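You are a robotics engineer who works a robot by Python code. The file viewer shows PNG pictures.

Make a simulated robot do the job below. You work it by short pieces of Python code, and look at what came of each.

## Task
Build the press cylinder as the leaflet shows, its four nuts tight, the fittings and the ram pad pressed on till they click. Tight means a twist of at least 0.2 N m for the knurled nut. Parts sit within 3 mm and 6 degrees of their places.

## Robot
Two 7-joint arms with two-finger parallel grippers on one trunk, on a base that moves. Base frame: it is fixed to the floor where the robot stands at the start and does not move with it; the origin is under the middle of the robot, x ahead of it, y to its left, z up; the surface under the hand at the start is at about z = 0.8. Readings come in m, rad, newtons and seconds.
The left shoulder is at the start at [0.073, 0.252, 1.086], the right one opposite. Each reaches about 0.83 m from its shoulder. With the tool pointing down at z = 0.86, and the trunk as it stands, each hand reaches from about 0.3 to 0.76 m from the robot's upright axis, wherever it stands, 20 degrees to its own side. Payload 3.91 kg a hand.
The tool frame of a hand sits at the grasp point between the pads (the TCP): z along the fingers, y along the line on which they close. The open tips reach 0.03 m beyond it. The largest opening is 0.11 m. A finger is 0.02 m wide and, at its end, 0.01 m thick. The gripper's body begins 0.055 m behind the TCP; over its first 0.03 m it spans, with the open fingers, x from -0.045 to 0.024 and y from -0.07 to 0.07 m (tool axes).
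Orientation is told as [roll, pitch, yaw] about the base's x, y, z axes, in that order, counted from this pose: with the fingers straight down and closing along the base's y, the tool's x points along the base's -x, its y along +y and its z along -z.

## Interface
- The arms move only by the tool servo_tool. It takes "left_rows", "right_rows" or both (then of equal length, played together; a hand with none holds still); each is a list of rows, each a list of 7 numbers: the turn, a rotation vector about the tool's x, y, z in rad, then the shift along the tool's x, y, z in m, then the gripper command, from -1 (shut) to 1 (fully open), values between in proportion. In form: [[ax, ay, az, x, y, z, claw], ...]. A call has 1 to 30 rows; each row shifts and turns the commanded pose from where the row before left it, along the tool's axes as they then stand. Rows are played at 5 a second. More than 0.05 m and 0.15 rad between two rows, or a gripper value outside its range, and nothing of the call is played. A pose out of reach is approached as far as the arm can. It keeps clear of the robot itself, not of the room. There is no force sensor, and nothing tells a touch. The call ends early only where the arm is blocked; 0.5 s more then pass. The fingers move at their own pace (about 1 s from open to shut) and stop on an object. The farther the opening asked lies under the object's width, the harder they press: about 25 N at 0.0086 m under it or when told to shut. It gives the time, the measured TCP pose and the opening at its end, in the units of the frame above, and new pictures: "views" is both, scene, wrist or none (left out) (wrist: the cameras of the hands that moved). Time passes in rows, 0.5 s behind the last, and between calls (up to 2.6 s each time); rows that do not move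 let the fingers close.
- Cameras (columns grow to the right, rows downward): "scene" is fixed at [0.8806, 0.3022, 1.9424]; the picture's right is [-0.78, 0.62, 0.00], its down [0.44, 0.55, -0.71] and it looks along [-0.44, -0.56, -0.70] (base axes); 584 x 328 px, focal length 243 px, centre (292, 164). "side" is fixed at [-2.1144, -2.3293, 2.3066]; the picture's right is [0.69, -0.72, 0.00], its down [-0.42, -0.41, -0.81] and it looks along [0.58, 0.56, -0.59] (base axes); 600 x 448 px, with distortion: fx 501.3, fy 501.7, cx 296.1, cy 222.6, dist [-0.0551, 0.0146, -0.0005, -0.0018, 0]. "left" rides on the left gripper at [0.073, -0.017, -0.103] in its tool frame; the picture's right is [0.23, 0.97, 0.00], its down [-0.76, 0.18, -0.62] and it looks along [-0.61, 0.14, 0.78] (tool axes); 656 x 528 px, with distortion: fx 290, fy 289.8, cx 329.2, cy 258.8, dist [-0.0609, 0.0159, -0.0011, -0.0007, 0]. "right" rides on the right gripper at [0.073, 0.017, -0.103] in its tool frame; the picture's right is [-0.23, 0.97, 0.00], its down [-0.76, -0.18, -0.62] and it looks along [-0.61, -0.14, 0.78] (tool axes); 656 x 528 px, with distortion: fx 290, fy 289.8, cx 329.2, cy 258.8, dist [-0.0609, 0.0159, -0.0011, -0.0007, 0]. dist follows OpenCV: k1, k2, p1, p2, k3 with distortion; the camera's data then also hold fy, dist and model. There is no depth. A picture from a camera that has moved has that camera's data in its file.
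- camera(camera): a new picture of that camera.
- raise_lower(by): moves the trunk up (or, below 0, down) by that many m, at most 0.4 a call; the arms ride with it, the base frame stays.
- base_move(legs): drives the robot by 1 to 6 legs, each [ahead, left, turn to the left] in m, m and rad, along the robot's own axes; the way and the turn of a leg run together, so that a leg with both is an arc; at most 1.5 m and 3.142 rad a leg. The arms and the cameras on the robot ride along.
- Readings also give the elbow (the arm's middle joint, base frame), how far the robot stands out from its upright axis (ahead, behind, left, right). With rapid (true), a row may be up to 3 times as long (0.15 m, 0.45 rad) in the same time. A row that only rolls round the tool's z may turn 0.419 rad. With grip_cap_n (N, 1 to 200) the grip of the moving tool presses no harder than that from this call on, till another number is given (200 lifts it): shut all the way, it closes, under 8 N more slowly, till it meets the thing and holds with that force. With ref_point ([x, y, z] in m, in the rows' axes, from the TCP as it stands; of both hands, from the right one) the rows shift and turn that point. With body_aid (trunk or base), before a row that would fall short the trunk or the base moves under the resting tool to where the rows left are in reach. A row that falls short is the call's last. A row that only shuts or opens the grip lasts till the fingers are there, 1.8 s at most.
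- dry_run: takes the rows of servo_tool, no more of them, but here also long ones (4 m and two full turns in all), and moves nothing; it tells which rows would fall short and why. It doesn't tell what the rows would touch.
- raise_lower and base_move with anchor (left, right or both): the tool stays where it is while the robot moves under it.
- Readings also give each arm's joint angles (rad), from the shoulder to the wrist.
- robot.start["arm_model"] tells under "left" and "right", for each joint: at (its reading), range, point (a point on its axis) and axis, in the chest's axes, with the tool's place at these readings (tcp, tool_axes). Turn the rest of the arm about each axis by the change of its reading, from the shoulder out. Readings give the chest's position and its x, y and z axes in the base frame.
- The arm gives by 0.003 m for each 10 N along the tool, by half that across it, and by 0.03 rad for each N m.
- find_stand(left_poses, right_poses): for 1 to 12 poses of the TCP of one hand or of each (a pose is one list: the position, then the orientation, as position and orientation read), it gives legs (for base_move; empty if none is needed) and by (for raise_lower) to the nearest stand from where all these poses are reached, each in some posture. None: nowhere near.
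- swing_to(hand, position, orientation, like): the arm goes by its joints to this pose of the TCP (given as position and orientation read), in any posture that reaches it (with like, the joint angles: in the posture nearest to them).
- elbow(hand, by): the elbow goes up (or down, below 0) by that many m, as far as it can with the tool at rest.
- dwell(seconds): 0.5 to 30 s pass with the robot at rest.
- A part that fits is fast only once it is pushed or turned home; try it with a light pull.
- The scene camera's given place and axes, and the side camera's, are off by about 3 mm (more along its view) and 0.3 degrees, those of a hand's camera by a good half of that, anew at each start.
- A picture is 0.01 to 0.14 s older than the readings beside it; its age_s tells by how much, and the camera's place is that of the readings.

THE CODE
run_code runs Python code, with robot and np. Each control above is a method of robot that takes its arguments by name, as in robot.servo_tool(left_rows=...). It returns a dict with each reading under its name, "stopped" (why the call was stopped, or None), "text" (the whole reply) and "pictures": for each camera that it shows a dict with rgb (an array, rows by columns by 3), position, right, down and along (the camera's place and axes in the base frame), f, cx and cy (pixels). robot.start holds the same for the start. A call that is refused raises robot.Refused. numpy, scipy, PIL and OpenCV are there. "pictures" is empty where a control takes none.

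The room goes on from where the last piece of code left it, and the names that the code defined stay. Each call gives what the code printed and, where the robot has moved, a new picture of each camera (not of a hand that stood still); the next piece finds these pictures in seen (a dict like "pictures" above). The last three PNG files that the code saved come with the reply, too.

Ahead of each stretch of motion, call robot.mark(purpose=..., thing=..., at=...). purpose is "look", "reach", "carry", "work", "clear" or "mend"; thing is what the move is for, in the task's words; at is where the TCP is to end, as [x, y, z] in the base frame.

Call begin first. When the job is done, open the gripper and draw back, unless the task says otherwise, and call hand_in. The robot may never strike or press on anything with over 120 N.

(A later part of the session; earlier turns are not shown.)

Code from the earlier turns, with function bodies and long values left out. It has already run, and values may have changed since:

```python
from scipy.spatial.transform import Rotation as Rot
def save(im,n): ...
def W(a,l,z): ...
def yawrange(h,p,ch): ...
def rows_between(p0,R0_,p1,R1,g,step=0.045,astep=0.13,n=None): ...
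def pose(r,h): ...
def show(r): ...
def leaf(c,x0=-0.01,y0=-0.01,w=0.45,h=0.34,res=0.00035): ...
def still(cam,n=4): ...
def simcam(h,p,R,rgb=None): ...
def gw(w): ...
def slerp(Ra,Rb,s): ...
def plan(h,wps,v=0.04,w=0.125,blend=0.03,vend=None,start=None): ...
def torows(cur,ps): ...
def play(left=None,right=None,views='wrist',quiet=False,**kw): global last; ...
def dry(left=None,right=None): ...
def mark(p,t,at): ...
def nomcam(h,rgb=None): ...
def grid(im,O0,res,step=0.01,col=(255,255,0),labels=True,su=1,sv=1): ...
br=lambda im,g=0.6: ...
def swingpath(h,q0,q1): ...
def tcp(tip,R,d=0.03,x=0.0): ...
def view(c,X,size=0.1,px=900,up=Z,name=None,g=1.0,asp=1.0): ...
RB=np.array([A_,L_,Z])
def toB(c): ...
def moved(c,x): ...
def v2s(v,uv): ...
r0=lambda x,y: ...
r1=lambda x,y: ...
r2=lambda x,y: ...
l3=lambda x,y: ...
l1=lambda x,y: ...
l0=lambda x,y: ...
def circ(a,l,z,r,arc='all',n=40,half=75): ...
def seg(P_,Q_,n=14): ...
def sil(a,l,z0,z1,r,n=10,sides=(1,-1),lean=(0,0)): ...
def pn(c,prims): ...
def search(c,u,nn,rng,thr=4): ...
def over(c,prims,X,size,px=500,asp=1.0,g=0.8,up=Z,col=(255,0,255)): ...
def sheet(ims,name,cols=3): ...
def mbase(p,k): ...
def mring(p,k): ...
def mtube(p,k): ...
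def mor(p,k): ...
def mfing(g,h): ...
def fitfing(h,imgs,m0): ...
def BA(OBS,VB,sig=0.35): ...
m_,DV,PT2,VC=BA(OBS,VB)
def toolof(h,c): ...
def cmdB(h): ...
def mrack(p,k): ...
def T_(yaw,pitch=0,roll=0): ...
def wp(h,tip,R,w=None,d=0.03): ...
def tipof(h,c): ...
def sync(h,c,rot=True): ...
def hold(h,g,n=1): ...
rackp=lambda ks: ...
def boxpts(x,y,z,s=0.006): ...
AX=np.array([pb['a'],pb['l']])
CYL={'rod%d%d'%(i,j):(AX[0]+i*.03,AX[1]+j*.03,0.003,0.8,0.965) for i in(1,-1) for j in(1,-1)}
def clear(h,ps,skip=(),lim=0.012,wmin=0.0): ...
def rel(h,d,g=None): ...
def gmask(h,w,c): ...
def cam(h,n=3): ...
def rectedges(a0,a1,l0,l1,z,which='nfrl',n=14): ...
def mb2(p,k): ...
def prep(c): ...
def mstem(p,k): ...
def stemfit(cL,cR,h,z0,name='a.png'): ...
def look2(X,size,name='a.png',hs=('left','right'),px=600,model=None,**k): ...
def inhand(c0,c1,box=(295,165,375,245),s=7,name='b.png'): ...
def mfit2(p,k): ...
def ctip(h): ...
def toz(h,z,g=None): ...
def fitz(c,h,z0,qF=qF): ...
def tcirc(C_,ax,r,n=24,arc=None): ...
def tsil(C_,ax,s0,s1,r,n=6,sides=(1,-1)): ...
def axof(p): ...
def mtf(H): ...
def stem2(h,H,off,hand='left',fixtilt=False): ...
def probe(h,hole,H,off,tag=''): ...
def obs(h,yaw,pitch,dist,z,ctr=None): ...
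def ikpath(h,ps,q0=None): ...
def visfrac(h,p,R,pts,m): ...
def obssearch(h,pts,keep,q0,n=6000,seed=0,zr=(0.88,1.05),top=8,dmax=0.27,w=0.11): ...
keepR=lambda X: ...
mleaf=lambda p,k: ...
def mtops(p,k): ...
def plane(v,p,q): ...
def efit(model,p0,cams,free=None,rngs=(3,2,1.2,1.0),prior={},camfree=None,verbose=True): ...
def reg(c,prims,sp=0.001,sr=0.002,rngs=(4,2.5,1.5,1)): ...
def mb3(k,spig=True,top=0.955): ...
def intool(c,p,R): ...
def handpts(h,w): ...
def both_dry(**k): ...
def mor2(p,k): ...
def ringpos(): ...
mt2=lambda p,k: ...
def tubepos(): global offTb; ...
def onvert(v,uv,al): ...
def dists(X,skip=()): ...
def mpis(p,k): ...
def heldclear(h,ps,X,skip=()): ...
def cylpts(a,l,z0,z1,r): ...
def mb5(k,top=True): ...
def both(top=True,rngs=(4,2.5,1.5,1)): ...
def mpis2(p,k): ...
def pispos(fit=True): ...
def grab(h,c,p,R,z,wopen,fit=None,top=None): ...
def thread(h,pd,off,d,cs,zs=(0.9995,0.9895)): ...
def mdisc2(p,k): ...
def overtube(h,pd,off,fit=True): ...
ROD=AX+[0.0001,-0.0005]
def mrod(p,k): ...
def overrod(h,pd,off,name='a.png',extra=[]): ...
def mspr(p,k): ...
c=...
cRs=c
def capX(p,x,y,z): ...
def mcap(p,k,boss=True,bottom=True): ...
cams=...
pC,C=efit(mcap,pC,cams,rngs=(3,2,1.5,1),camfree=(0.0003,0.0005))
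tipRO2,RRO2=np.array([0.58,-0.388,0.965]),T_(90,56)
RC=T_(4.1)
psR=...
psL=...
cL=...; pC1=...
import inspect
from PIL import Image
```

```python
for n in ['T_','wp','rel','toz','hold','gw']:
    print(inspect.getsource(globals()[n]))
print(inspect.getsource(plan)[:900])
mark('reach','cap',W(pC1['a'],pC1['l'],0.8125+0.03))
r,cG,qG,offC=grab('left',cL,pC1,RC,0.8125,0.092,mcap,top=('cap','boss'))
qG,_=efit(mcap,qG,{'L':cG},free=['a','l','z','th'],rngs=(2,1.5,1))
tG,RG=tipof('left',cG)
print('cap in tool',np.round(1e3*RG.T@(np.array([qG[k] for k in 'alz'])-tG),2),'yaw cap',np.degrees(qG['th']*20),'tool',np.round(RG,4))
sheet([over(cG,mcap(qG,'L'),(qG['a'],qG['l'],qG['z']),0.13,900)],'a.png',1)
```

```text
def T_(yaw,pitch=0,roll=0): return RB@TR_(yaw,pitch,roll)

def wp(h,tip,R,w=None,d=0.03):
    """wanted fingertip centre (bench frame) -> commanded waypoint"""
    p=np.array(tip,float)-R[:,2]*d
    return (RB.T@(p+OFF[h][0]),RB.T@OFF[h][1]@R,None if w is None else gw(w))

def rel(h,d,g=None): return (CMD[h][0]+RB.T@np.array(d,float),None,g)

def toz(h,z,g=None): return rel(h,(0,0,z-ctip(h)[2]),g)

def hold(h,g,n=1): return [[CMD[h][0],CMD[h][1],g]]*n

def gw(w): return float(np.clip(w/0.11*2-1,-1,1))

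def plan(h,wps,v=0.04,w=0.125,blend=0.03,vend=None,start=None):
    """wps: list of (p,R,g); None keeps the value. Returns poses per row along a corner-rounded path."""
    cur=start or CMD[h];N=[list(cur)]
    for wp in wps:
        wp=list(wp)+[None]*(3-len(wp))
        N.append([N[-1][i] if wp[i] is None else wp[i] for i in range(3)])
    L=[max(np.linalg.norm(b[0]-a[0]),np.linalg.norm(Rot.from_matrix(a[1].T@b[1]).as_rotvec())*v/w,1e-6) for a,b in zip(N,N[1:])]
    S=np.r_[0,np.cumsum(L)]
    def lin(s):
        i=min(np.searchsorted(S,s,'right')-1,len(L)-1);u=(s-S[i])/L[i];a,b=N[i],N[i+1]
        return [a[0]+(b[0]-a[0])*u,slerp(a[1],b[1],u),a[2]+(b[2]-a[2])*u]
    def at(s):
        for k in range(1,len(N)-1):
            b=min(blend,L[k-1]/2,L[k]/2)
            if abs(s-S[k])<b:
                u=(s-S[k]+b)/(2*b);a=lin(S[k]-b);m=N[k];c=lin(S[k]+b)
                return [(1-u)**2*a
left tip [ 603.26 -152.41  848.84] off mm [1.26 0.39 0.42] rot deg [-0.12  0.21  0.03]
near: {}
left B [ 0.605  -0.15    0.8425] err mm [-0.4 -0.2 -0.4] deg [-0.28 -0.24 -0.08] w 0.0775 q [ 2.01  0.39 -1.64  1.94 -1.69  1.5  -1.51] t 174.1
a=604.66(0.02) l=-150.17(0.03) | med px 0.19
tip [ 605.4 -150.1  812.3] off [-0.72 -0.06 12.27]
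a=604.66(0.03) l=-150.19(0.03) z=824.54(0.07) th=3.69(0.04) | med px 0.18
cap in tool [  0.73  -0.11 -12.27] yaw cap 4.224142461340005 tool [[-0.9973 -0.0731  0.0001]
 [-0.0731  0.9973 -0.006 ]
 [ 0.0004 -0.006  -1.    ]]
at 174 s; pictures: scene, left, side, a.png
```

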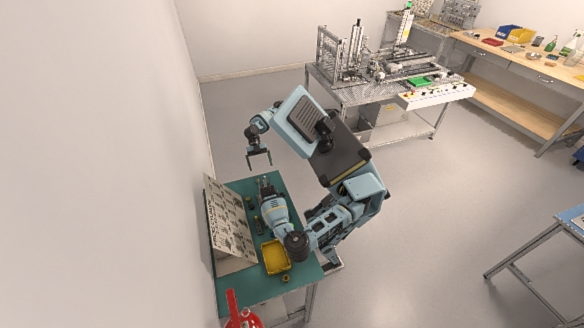

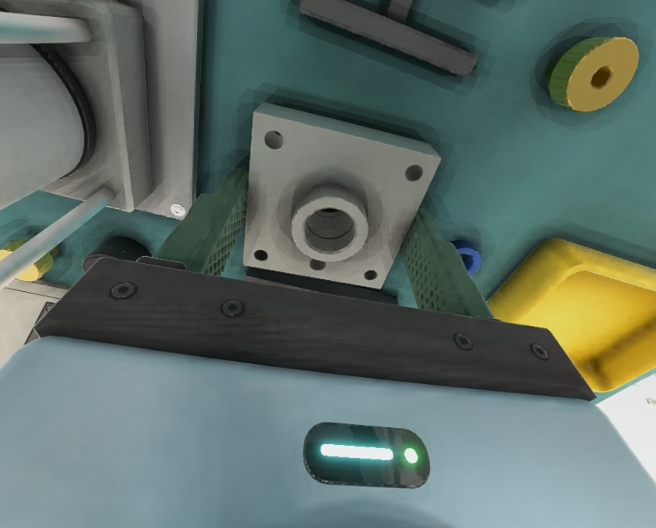

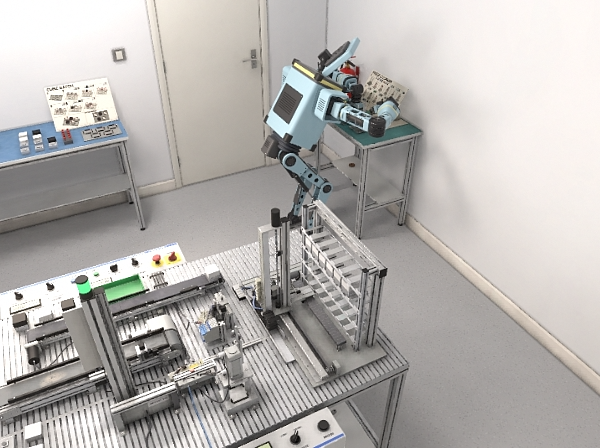

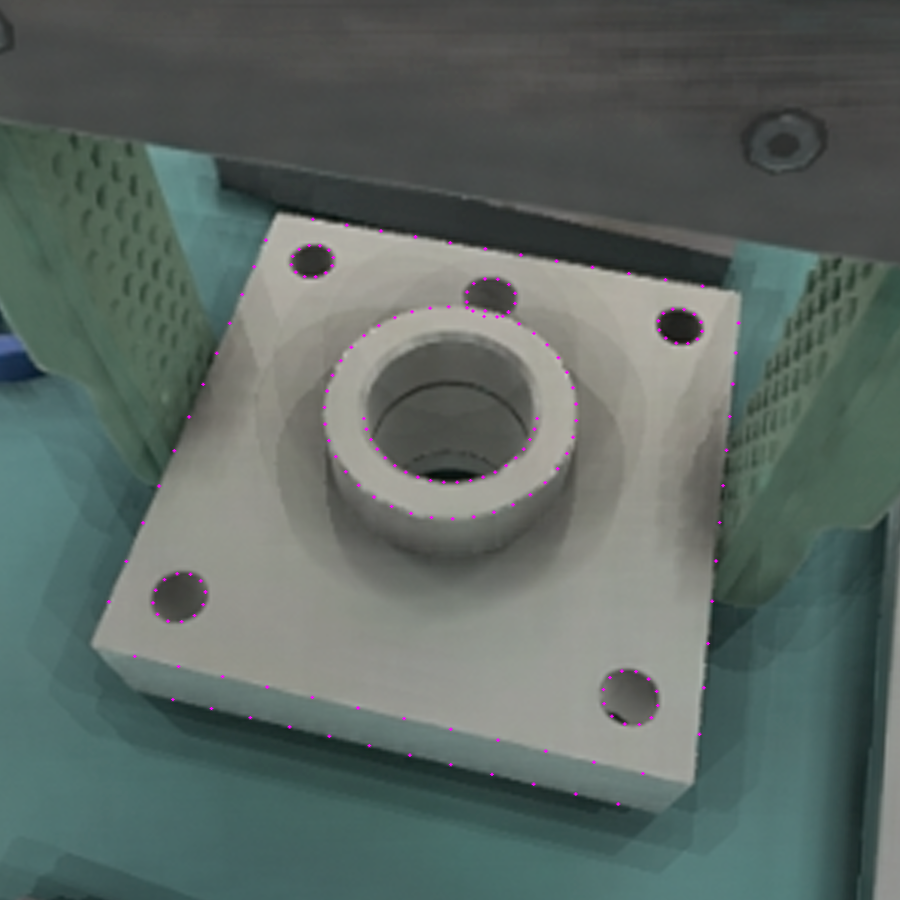

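```python
del CYL['cap'],CYL['boss']
sync('left',cG,rot=True)
capT=RG.T@(np.array([qG[k] for k in 'alz'])-tG)   # cap top centre from the fingertips, tool axes
Rcap=Rot.from_euler('z',qG['th']*20).as_matrix(); capRT=RG.T@Rcap
def capwp(X,yaw,w=None):
    R=Rot.from_euler('z',np.radians(yaw)).as_matrix()@capRT.T
    return wp('left',np.array(X)-R@capT,R,w)
y0=np.degrees(qG['th']*20)
wps=[capwp((qG['a'],qG['l'],0.865),y0),capwp((0.600,-0.155,0.96),60),capwp((0.596,-0.170,1.048),120),capwp((0.590,-0.235,1.052),165),capwp((AX[0],AX[1],1.050),180),capwp((AX[0],AX[1],1.040),180)]
psC=plan('left',wps,v=0.04,w=0.13,blend=0.03)
print(len(psC));both_dry(left=psC,wmin={'left':0.078})
g=np.linspace(-0.039,0.039,12)
Xc=np.array([[x,y,z] for x in g for y in g for z in(0,-0.02)]+[[0.025*np.cos(t),0.025*np.sin(t),-0.026] for t in np.linspace(0,6.28,24)]+[[0,0,-0.026]])
XcT=Xc@capRT.T+capT+[0,0,0.03]
heldclear('left',psC,XcT)
print(ikpath('left',psC))
for i in range(0,len(psC),4): print(i,ikpath('left',psC[:i+1]))
seat=plan('left',[capwp((AX[0],AX[1],0.9495),180)],start=psC[-1]);print(ikpath('left',psC+seat))
rr=dry(left=psC+seat)
```

```text
left tip [ 605.38 -150.1   812.27] off mm [0.06 0.18 0.64] rot deg [ 0.22  0.22 -0.07]
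27
near: {}
dry 27 every row is in reach
held near: {'pisIn': 6.0}
(array([ 2.57, -0.  , -1.59,  1.54, -1.11,  1.58,  1.54]), np.float64(0.0002))
0 (array([ 2.04,  0.39, -1.61,  1.94, -1.65,  1.53, -1.51]), np.float64(0.0))
4 (array([ 2.14,  0.39, -1.52,  1.95, -1.52,  1.61, -1.06]), np.float64(0.0002))
8 (array([ 2.24,  0.37, -1.47,  1.93, -1.41,  1.66, -0.54]), np.float64(0.0002))
12 (array([ 2.34,  0.35, -1.45,  1.88, -1.3 ,  1.69, -0.03]), np.float64(0.0002))
16 (array([ 2.45,  0.31, -1.45,  1.81, -1.2 ,  1.71,  0.46]), np.float64(0.0002))
20 (array([ 2.52,  0.2 , -1.5 ,  1.71, -1.15,  1.66,  0.98]), np.float64(0.0002))
24 (array([ 2.57,  0.03, -1.57,  1.56, -1.1 ,  1.61,  1.47]), np.float64(0.0002))
(array([ 2.45, -0.  , -1.71,  1.64, -1.23,  1.43,  1.6 ]), np.float64(0.0003))
dry 32 every row is in reach
at 174 s; pictures: scene, side
```

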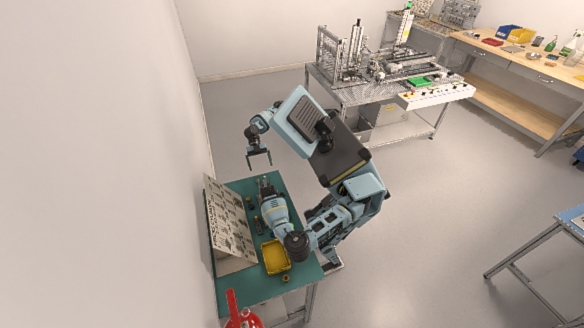

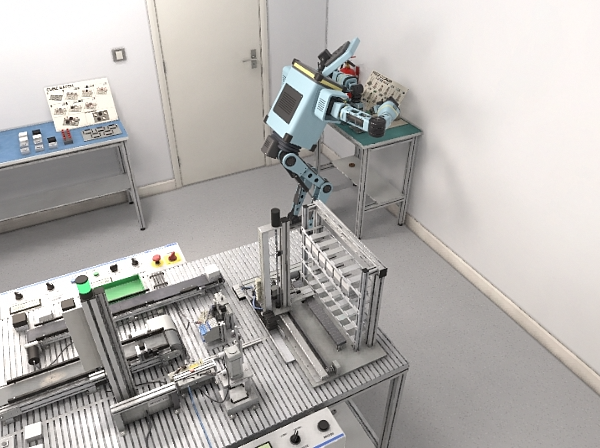

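```python
mark('carry','cap',W(AX[0],AX[1],0.9495-0.012+0.03))
r=play(left=psC)
cs=both()
t,Rt=tipof('left',cs['L']);Xc0=t+Rt@capT;Rc0=Rt@capRT
print('cap via tip',np.round((Xc0-[AX[0],AX[1],0])*1e3,2),'rot',np.round(Rot.from_matrix(Rc0).as_euler('xyz',degrees=True),2))
# cap model with tilt
def capP(p): return np.array([p['a'],p['l'],p['z']]),Rot.from_euler('xyz',[p['rx']*20,p['ry']*20,np.pi+p['rz']*20]).as_matrix()
def mcap2(p,k,vis=True):
    C_,R=capP(p);w=pC1['w'];ax=R[:,2];P=lambda x,y,z:C_+R@np.array([x,y,z]);tt=0.020
    cor=[(w,w),(w,-w),(-w,-w),(-w,w)];out=[]
    def faces(c):
        XX=[];TT=[];o=c['position']
        top=(o-C_)@ax>0.004;bot=(o-P(0,0,-tt))@ax<-0.004
        fv=[]
        for i in range(4):
            A,Bq=cor[i],cor[(i+1)%4];m=(np.array(A)+Bq)/2;fv.append((o-P(*m,-tt/2))@(R@np.r_[m,0])>0)
        for i in range(4):
            A,Bq=cor[i],cor[(i+1)%4]
            for z,v in((0,top or fv[i]),(-tt,bot or fv[i])):
                if (i,z) in VIS[k]:
                    x,t_=seg(P(*A,z),P(*Bq,z),16)(c);XX.append(x);TT.append(t_)
            if (i,'v') in VIS[k]:
                x,t_=seg(P(*A,0),P(*A,-tt),8)(c);XX.append(x);TT.append(t_)
        return np.vstack(XX),np.vstack(TT)
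    out=[faces]
    if k=='L':
        out+=[tcirc(P(i*.03,j*.03,0),ax,pC1['rh'],12) for i in(1,-1) for j in(1,-1)]+[tcirc(P(0,0,pC1['hb']),ax,pC1['rb'],36)]
    return out
VIS={'L':{(0,0),(1,0),(2,0),(3,0),(2,-0.02)},'R':{(3,0),(3,-0.02),(0,'v'),(3,'v')}}
e=Rot.from_matrix(Rot.from_euler('z',-np.pi).as_matrix()@Rc0).as_euler('xyz')
pK=dict(a=Xc0[0],l=Xc0[1],z=Xc0[2],rx=e[0]/20,ry=e[1]/20,rz=e[2]/20)
sheet([over(cs[k],mcap2(pK,k)+mrod(dict(a=ROD[0],l=ROD[1]),k),(AX[0],AX[1],1.01),0.16,800) for k in cs],'a.png',2)
```

```text
left B [ 0.5881 -0.2803  1.0608] err mm [ 0.7 -2.7  2.4] deg [-0.16  0.04 -0.13] w 0.0775 q [ 2.59 -0.01 -1.6   1.52 -1.08  1.57  1.52] t 179.9
reg [ 0.5 -0.4  0. ] [0.8 2.2 1.3] n 182 px 0.35
reg [0.8 0.7 1.2] [ 1.1 -1.4 -0.5] n 125 px 0.17
cap via tip [  -0.03   -0.69 1043.24] rot [ -0.12  -0.25 179.89]
at 180 s; pictures: scene, left, side, a.png
```

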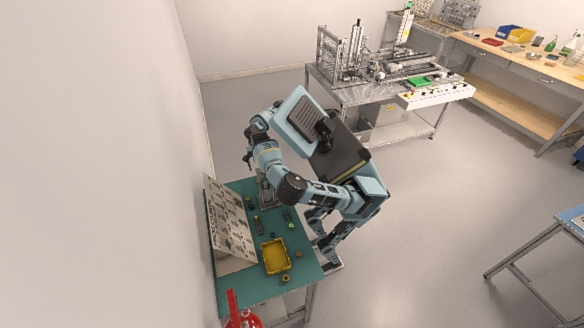

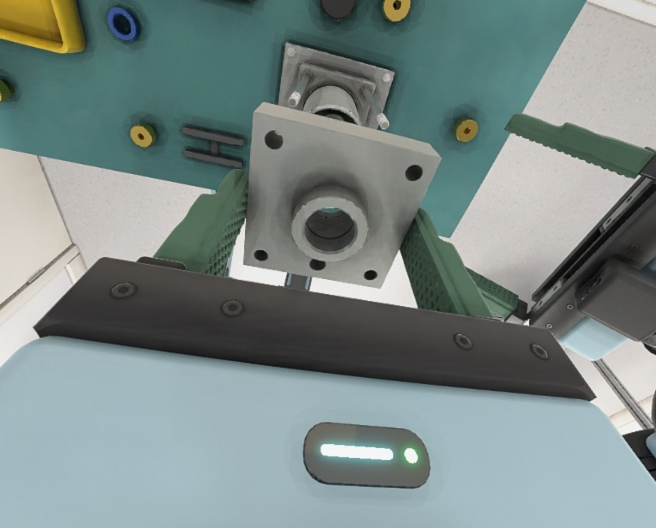

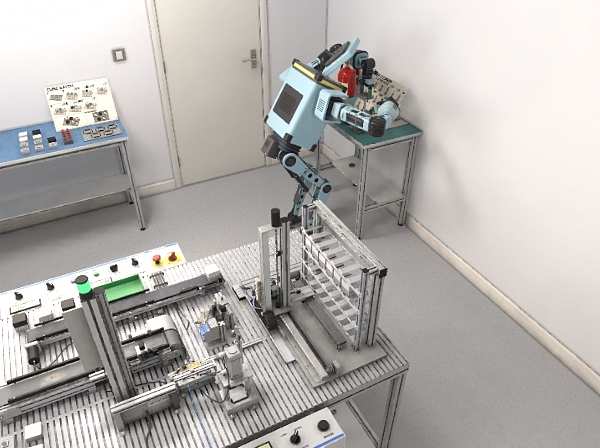

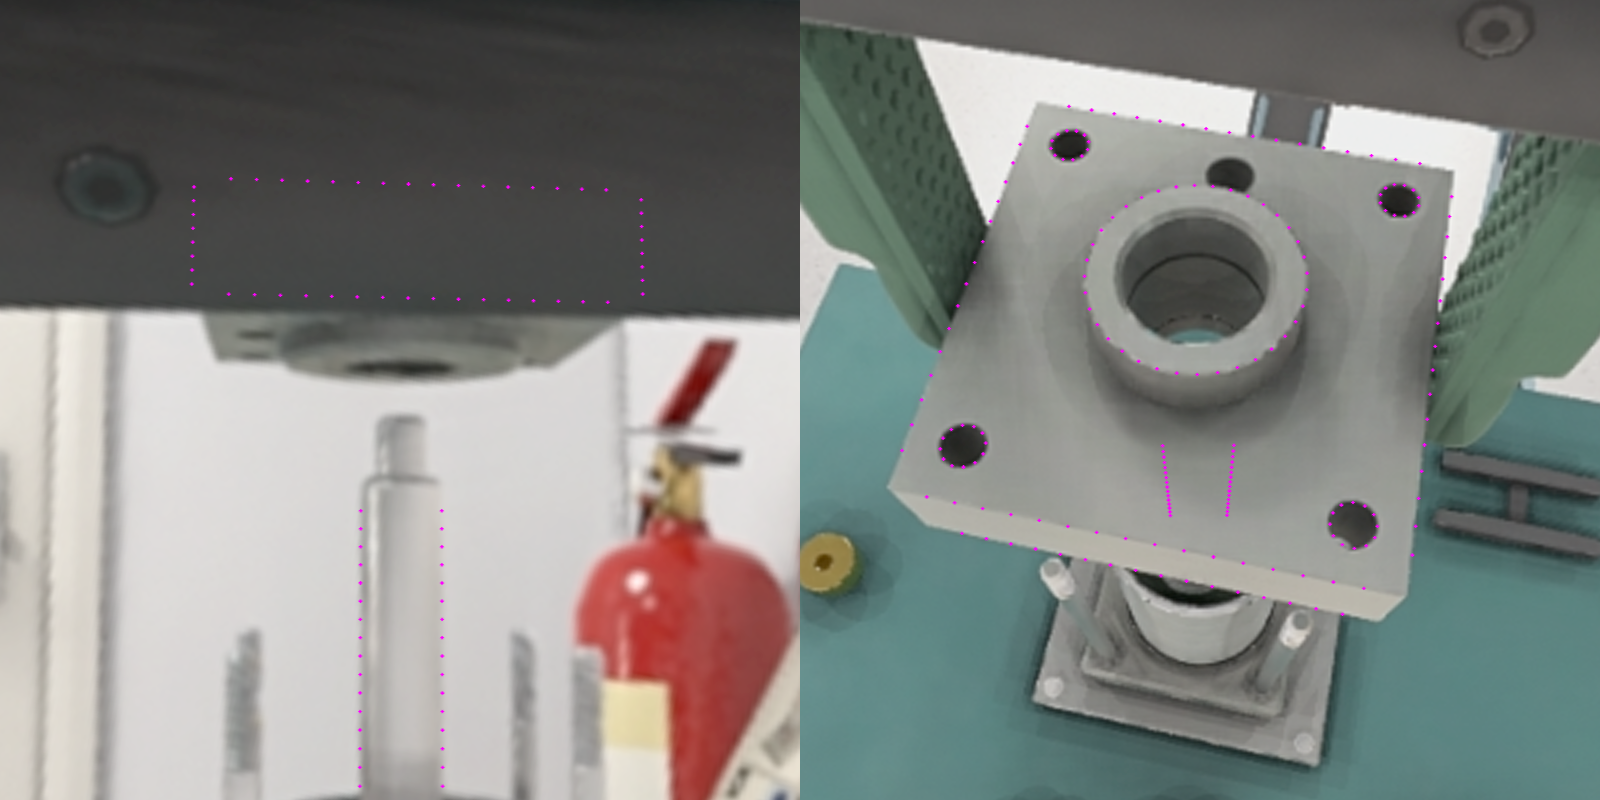

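```python
def capmeas(name='a.png',zc=None,fit=True,top=True):
    global pK
    cs=both(top)
    t,Rt=tipof('left',cs['L']);X=t+Rt@capT;R=Rt@capRT
    e=Rot.from_matrix(Rot.from_euler('z',-np.pi).as_matrix()@R).as_euler('xyz')
    pK=dict(a=X[0],l=X[1],z=X[2],rx=e[0]/20,ry=e[1]/20,rz=e[2]/20)
    print('via tip',np.round((X-[AX[0],AX[1],0])*1e3,2),'rot',np.round(np.degrees(e),2),'give %.1f'%((t[2]-ctip('left')[2])*1e3))
    if fit:
        for ks in(['L'],['L','R']):
            pK2,_=efit(mcap2,pK,{k:cs[k] for k in ks},rngs=(2,1.5,1),prior=dict(rx=5e-4,ry=5e-4,rz=5e-4),verbose=False)
            print(ks,np.round([(pK2['a']-AX[0])*1e3,(pK2['l']-AX[1])*1e3,pK2['z']*1e3],2),'rot',np.round(np.degrees([pK2[k]*20 for k in('rx','ry','rz')]),2))
        pK=pK2
    sheet([over(cs[k],mcap2(pK,k)+mb5(k),(AX[0],AX[1],zc or pK['z']-0.02),0.14,800) for k in cs],name,2)
    return cs
play(left=plan('left',[rel('left',(0,-0.0003,-0.0165))],v=0.012,vend=0.002))
cs=capmeas(fit=False)
print(pose(robot.camera(camera='left'),'left') if False else '')
```

```text
left B [ 0.5861 -0.2784  1.0426] err mm [-1.3 -0.6  0.7] deg [-0.16  0.04 -0.13] w 0.0775 q [ 2.57 -0.   -1.62  1.55 -1.1   1.54  1.54] t 181.0
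reg [ 0.5 -0.2 -0.3] [1.6 1.6 1.6] n 184 px 0.33
reg [-0.3  1.3  0.5] [ 1.3 -1.8 -0.9] n 128 px 0.14
via tip [  -0.6     0.78 1026.2 ] rot [-0.12 -0.3  -0.17] give 2.7
at 181 s; pictures: scene, left, side, a.png
```

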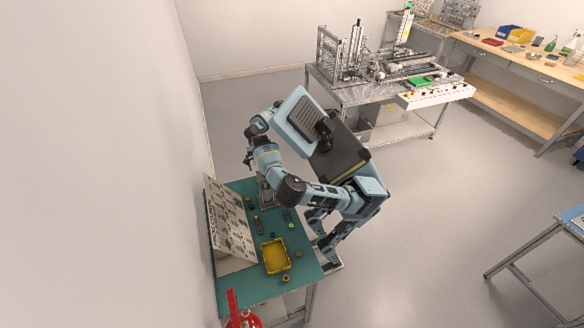

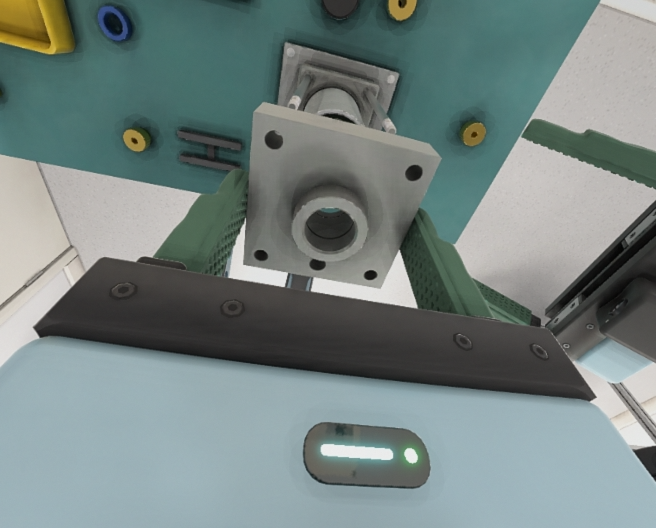

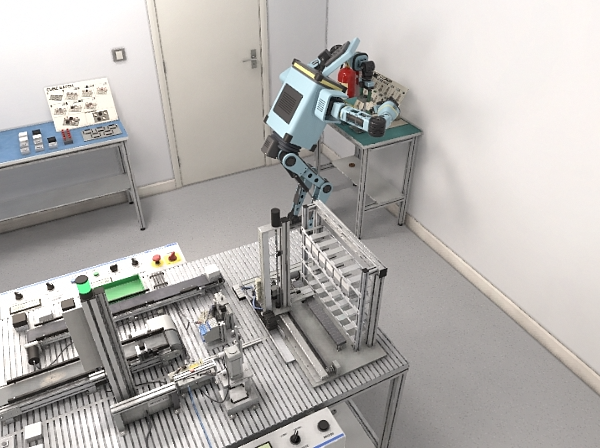

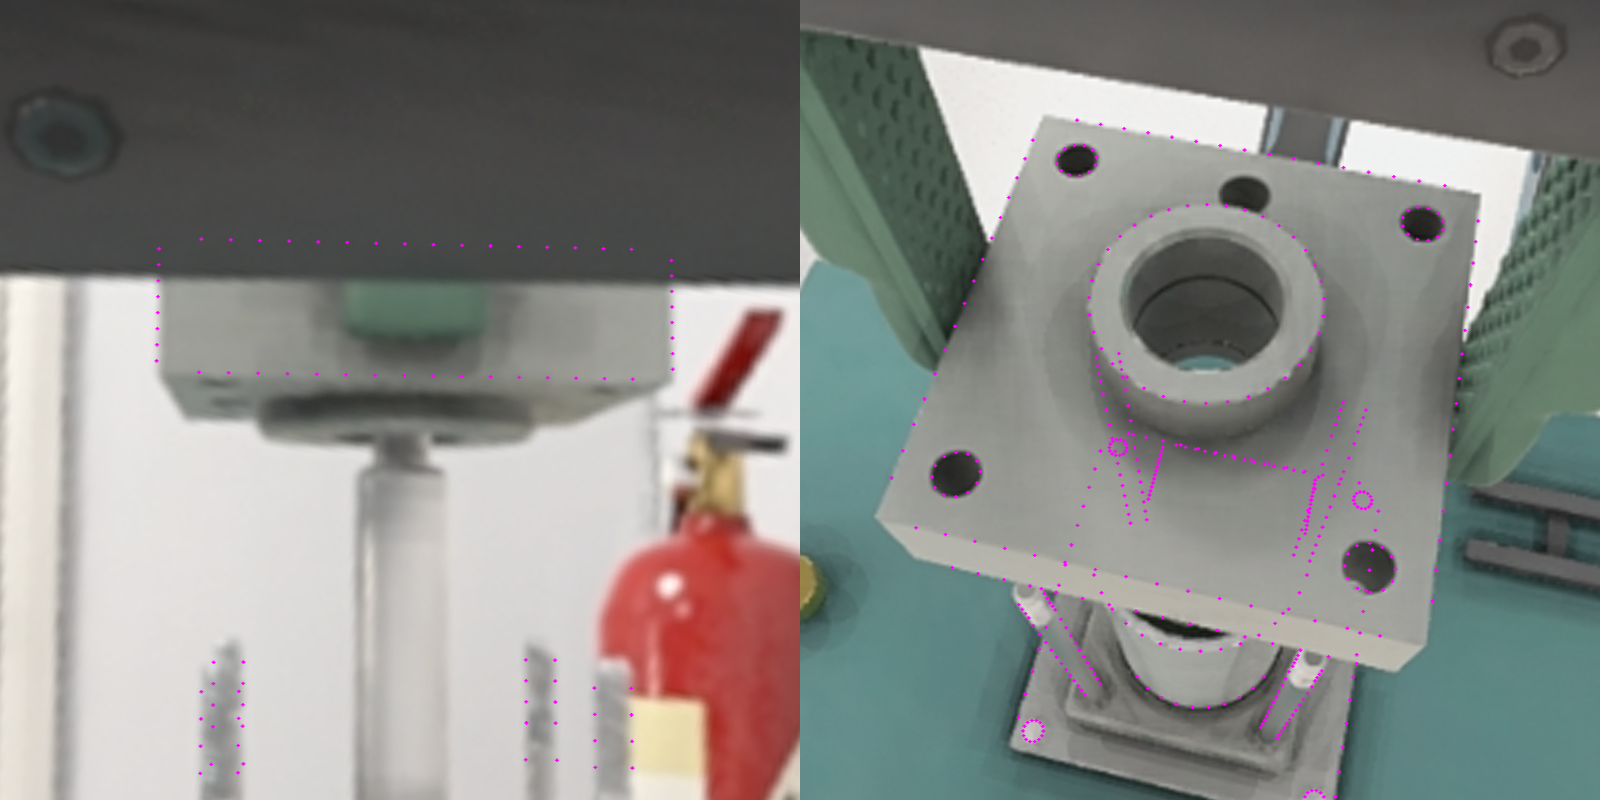

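```python
sync('left',cs['L'],rot=False)
play(left=plan('left',[rel('left',(0.0004,-0.0007,-0.003)),rel('left',(0.0004,-0.0007,-0.0125))],v=0.006,vend=0.002,blend=0.001))
cs=capmeas()
```

```text
left tip [ 586.68 -276.71 1013.93] off mm [ 0.72 -0.92 -2.06] rot deg [ 0.1  -0.08  0.11]
left B [ 0.5884 -0.2793  1.0301] err mm [ 0.6 -0.8  0.7] deg [-0.05  0.03 -0.25] w 0.0775 q [ 2.55 -0.01 -1.64  1.56 -1.12  1.52  1.55] t 182.0
reg [ 0.4 -0.3 -0.2] [1.4 1.4 1.2] n 190 px 0.34
reg [0.4 2.1 1.7] [ 0.6 -2.9 -1.5] n 118 px 0.16
via tip [   0.61   -0.69 1013.21] rot [-0.17 -0.24 -0.18] give -0.5
['L'] [   0.55   -0.8  1012.85] rot [-0.16 -0.34 -0.24]
['L', 'R'] [   0.56   -0.8  1012.87] rot [-0.21 -0.31 -0.23]
at 182 s; pictures: scene, left, side, a.png
```

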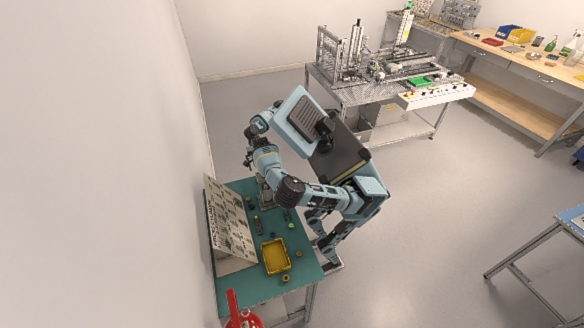

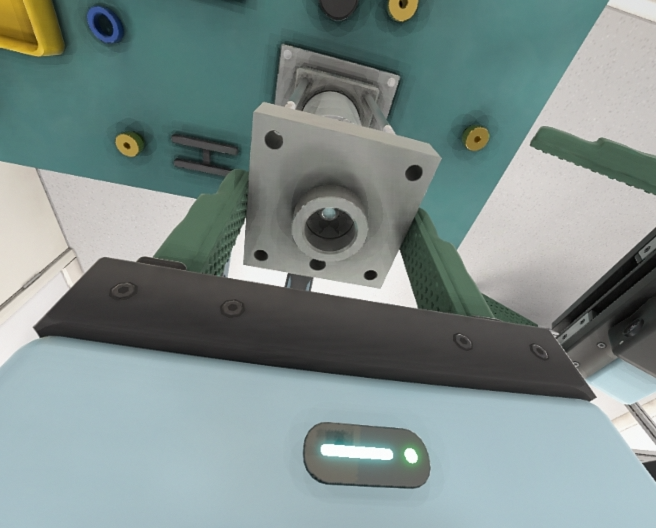

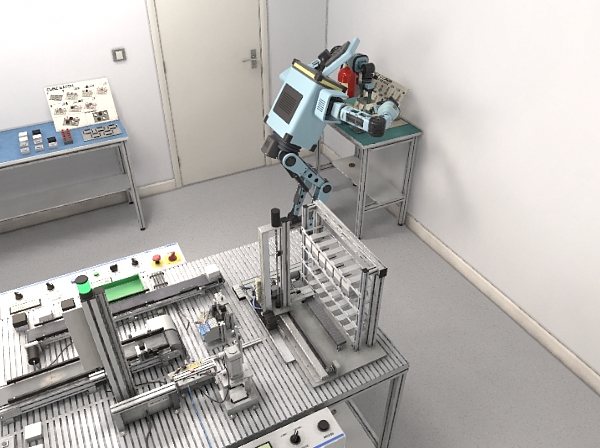

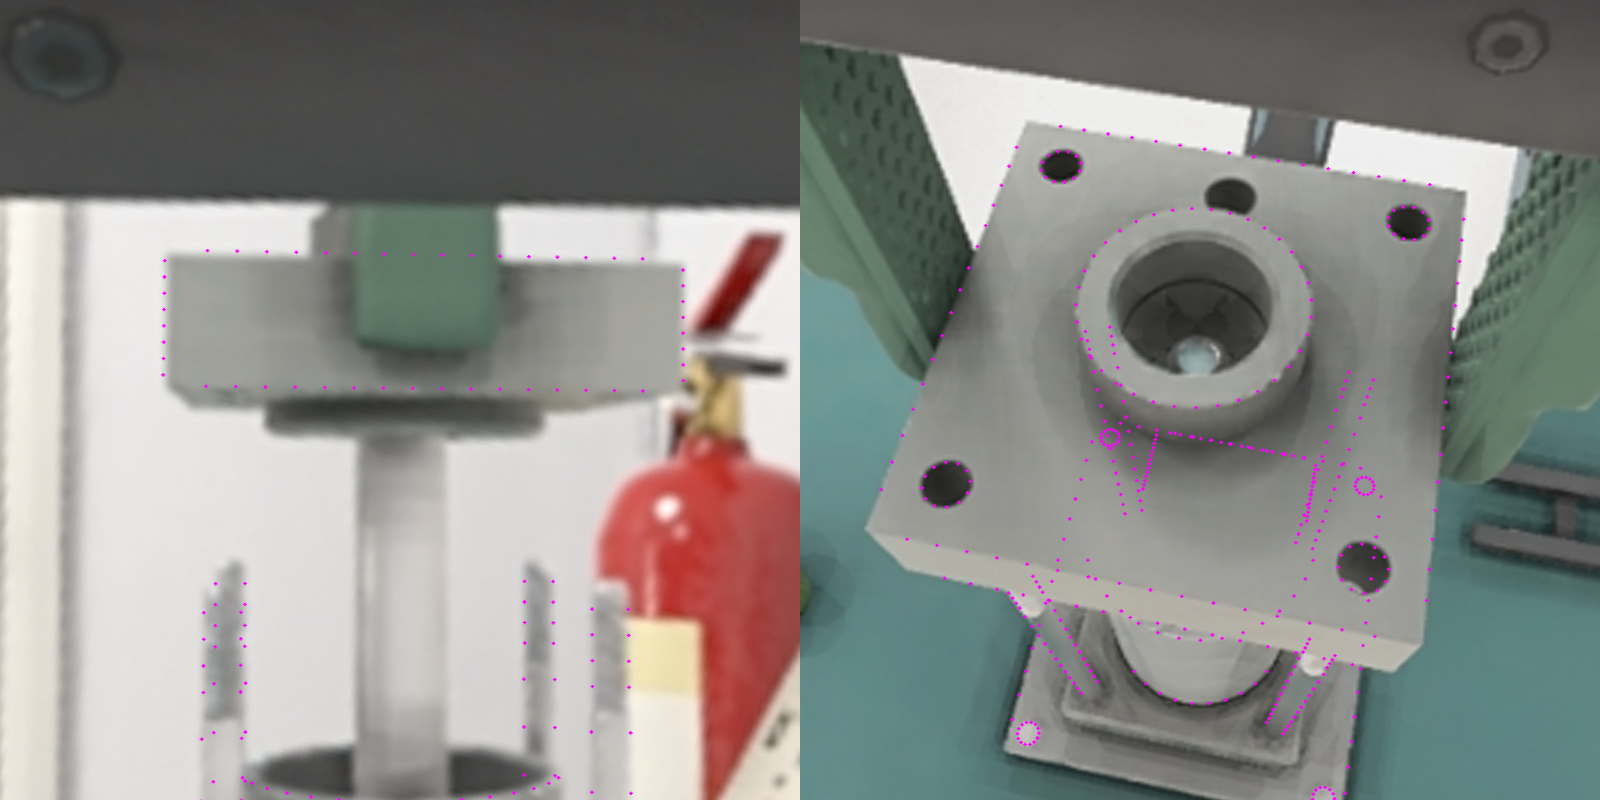

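```python
sync('left',cs['L'],rot=False)
def capfix(dz,k=0.6,kr=0.7,early=0.4):
    d=-k*np.array([pK['a']-AX[0],pK['l']-AX[1],0]);rv=-kr*20*np.array([pK['rx'],pK['ry'],0]);rv=Rot.from_euler('z',np.pi).apply(rv)*-1
    Rk=capP(pK)[1];Rw=Rot.from_euler('z',np.pi).as_matrix();dR=Rot.from_rotvec(kr*Rot.from_matrix(Rw@Rk.T).as_rotvec()).as_matrix()
    p,R=cmdB('left');c=p+R[:,2]*0.02;p2=c+dR@(p-c)+d;R2=dR@R
    return [(RB.T@(p2+[0,0,dz*early]),RB.T@R2,None),(RB.T@(p2+[0,0,dz]),RB.T@R2,None)]
play(left=plan('left',capfix(0.9862-pK['z'],k=0.5),v=0.012,vend=0.002,blend=0.002))
cs=capmeas()
```

```text
left tip [ 587.9  -278.17 1000.95] off mm [-0.1  -0.16 -1.57] rot deg [ 0.05 -0.02  0.11]
left B [ 0.5862 -0.2793  1.0033] err mm [-1.2 -1.3  0.6] deg [-0.07 -0.09  0.16] w 0.0775 q [ 2.52 -0.01 -1.67  1.6  -1.17  1.47  1.58] t 183.5
reg [ 0.4 -0.5  0.1] [1.1 1.1 1.6] n 181 px 0.37
reg [0.7 0.8 1.1] [-0.9 -0.9 -1.7] n 108 px 0.14
via tip [ -0.03  -0.62 986.77] rot [0.   0.13 0.36] give 0.2
['L'] [ -0.1   -0.76 986.31] rot [-0.01 -0.11  0.25]
['L', 'R'] [ -0.04  -0.72 986.48] rot [0.21 0.   0.3 ]
at 183 s; pictures: scene, left, side, a.png
```

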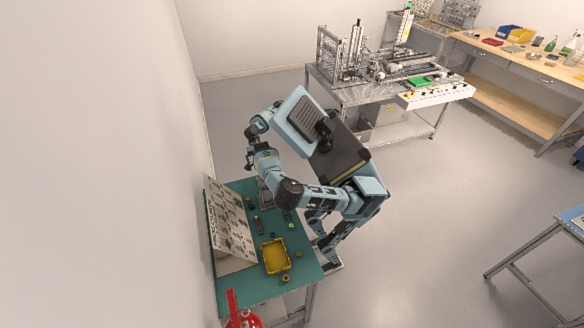

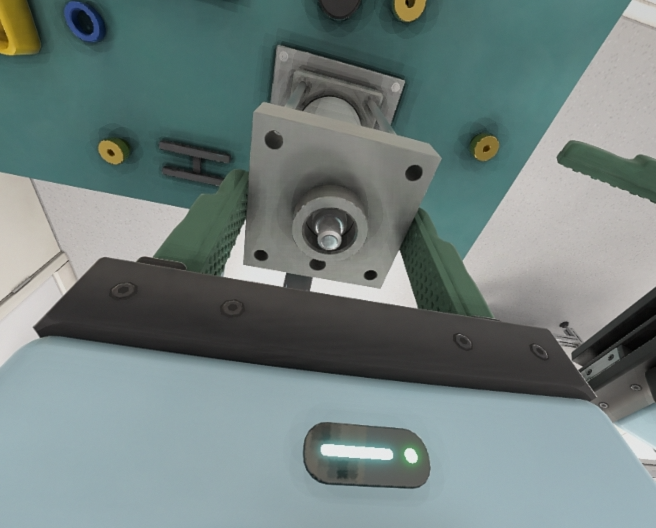

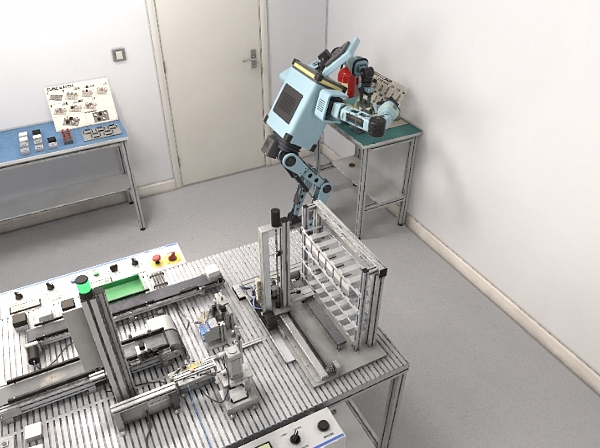

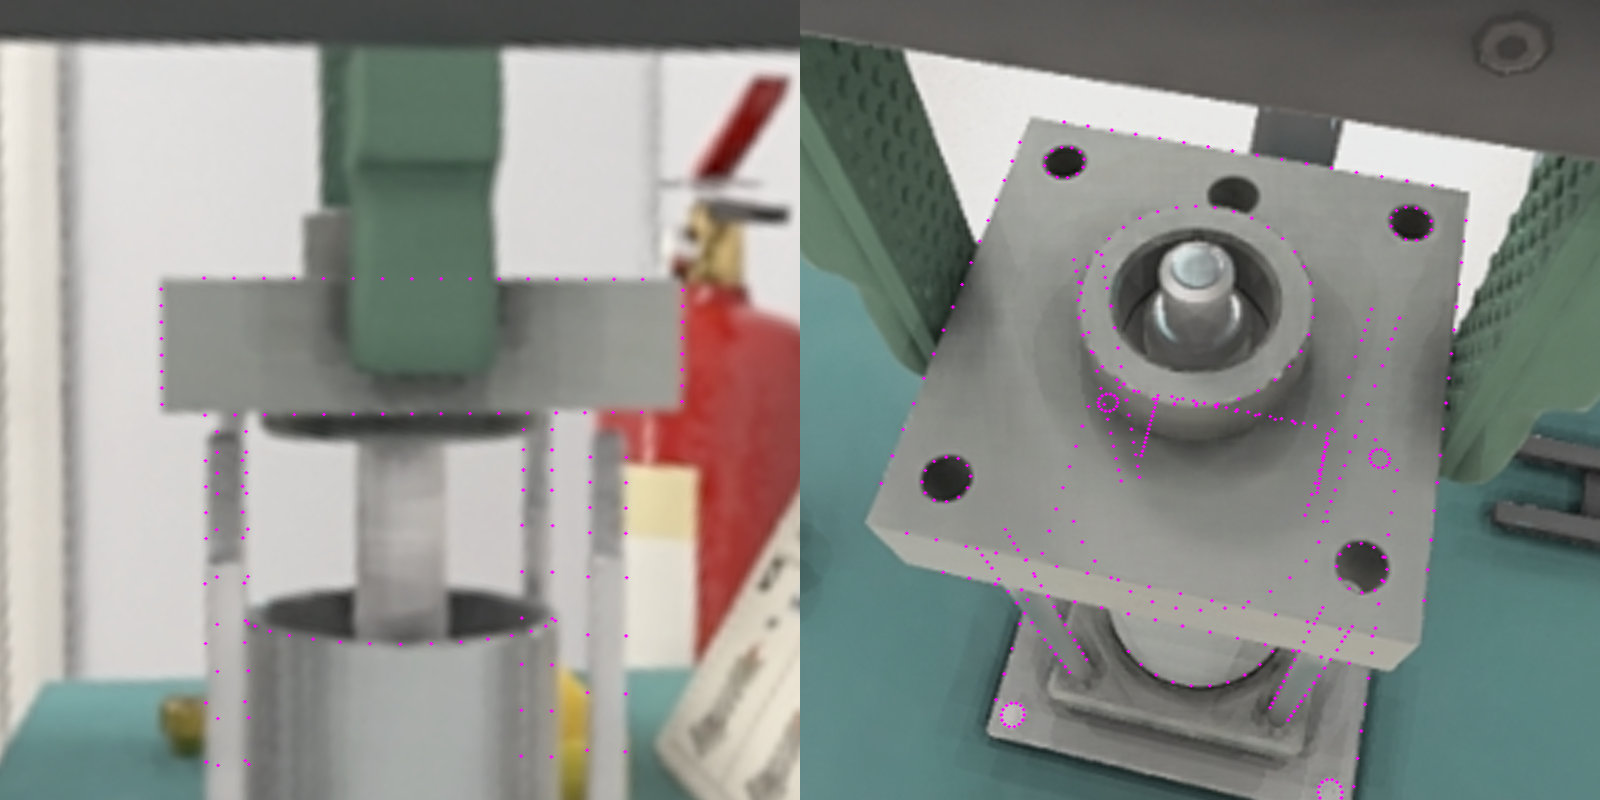

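```python
sync('left',cs['L'],rot=False)
play(left=plan('left',capfix(-0.007,k=0.6,kr=0.3,early=0.25),v=0.003,vend=0.002,blend=0.0005))
cs=capmeas()
```

```text
left tip [ 587.34 -278.14  974.5 ] off mm [ 0.22  0.18 -1.79] rot deg [ 0.07  0.12 -0.26]
left B [ 0.5864 -0.2781  0.9945] err mm [-1.  -0.4 -1.2] deg [-0.13 -0.15  0.25] w 0.0775 q [ 2.5  -0.   -1.68  1.62 -1.18  1.45  1.59] t 184.6
reg [ 0.2 -0.7  0.4] [0.5 1.5 0.9] n 173 px 0.33
reg [ 1.5 -0.5  1.5] [-0.3 -0.5 -0.2] n 106 px 0.13
via tip [  0.13   0.51 977.76] rot [0.08 0.1  0.38] give -2.0
['L'] [  0.05   0.37 977.28] rot [ 0.05 -0.12  0.27]
['L', 'R'] [  0.13   0.41 977.5 ] rot [ 0.35 -0.    0.31]
at 185 s; pictures: scene, left, side, a.png
```

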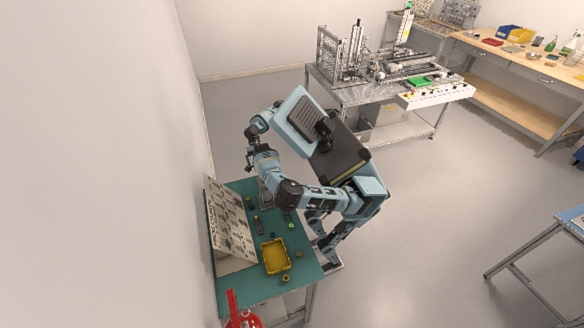

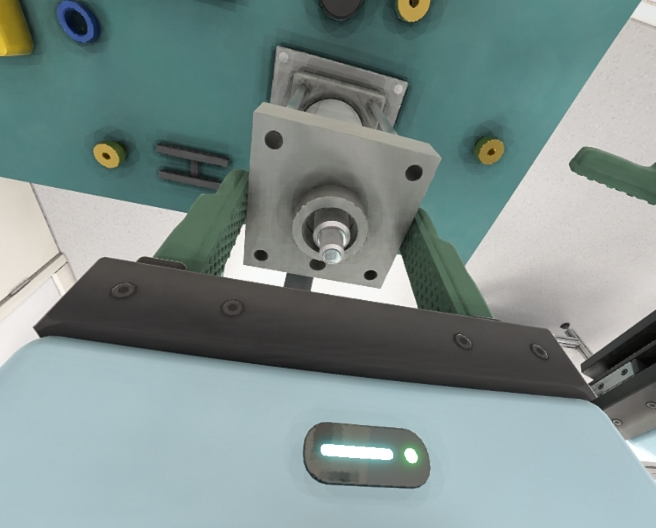

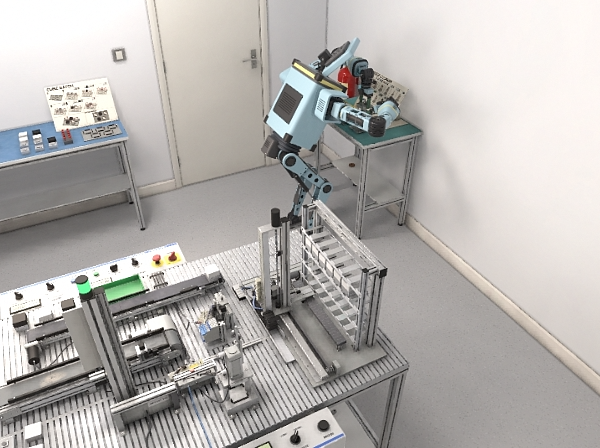

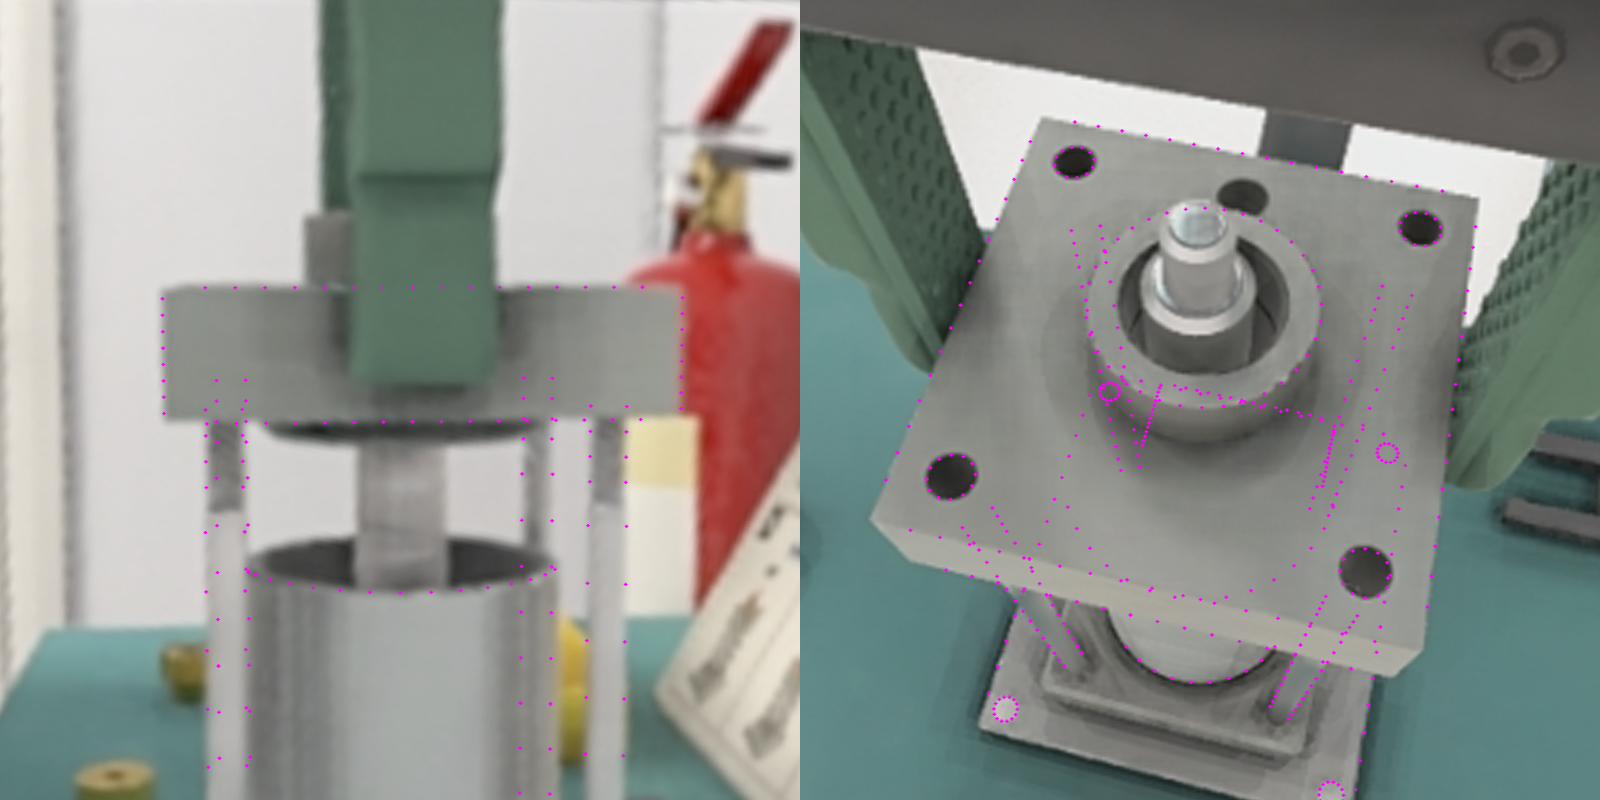

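```python
play(left=plan('left',[rel('left',(0,-0.0001,-0.031))],v=0.006,vend=0.0015))
cs=capmeas(top=False)
```

```text
left B [ 0.5883 -0.2796  0.9657] err mm [ 0.8 -1.8  1. ] deg [-0.02 -0.15  0.37] w 0.0775 q [ 2.46 -0.01 -1.72  1.64 -1.22  1.41  1.6 ] t 186.4
reg [ 0.3 -0.5  0.5] [-0.3  1.3  1.4] n 141 px 0.27
reg [0.1 0.9 1.4] [-0.2 -1.6 -1.9] n 107 px 0.23
via tip [  0.21  -0.12 949.04] rot [-0.02  0.2   0.34] give 0.3
['L'] [  0.08  -0.23 948.51] rot [-0.01 -0.09  0.4 ]
['L', 'R'] [  0.17  -0.26 948.77] rot [ 0.34 -0.14  0.42]
at 186 s; pictures: scene, left, side, a.png
```

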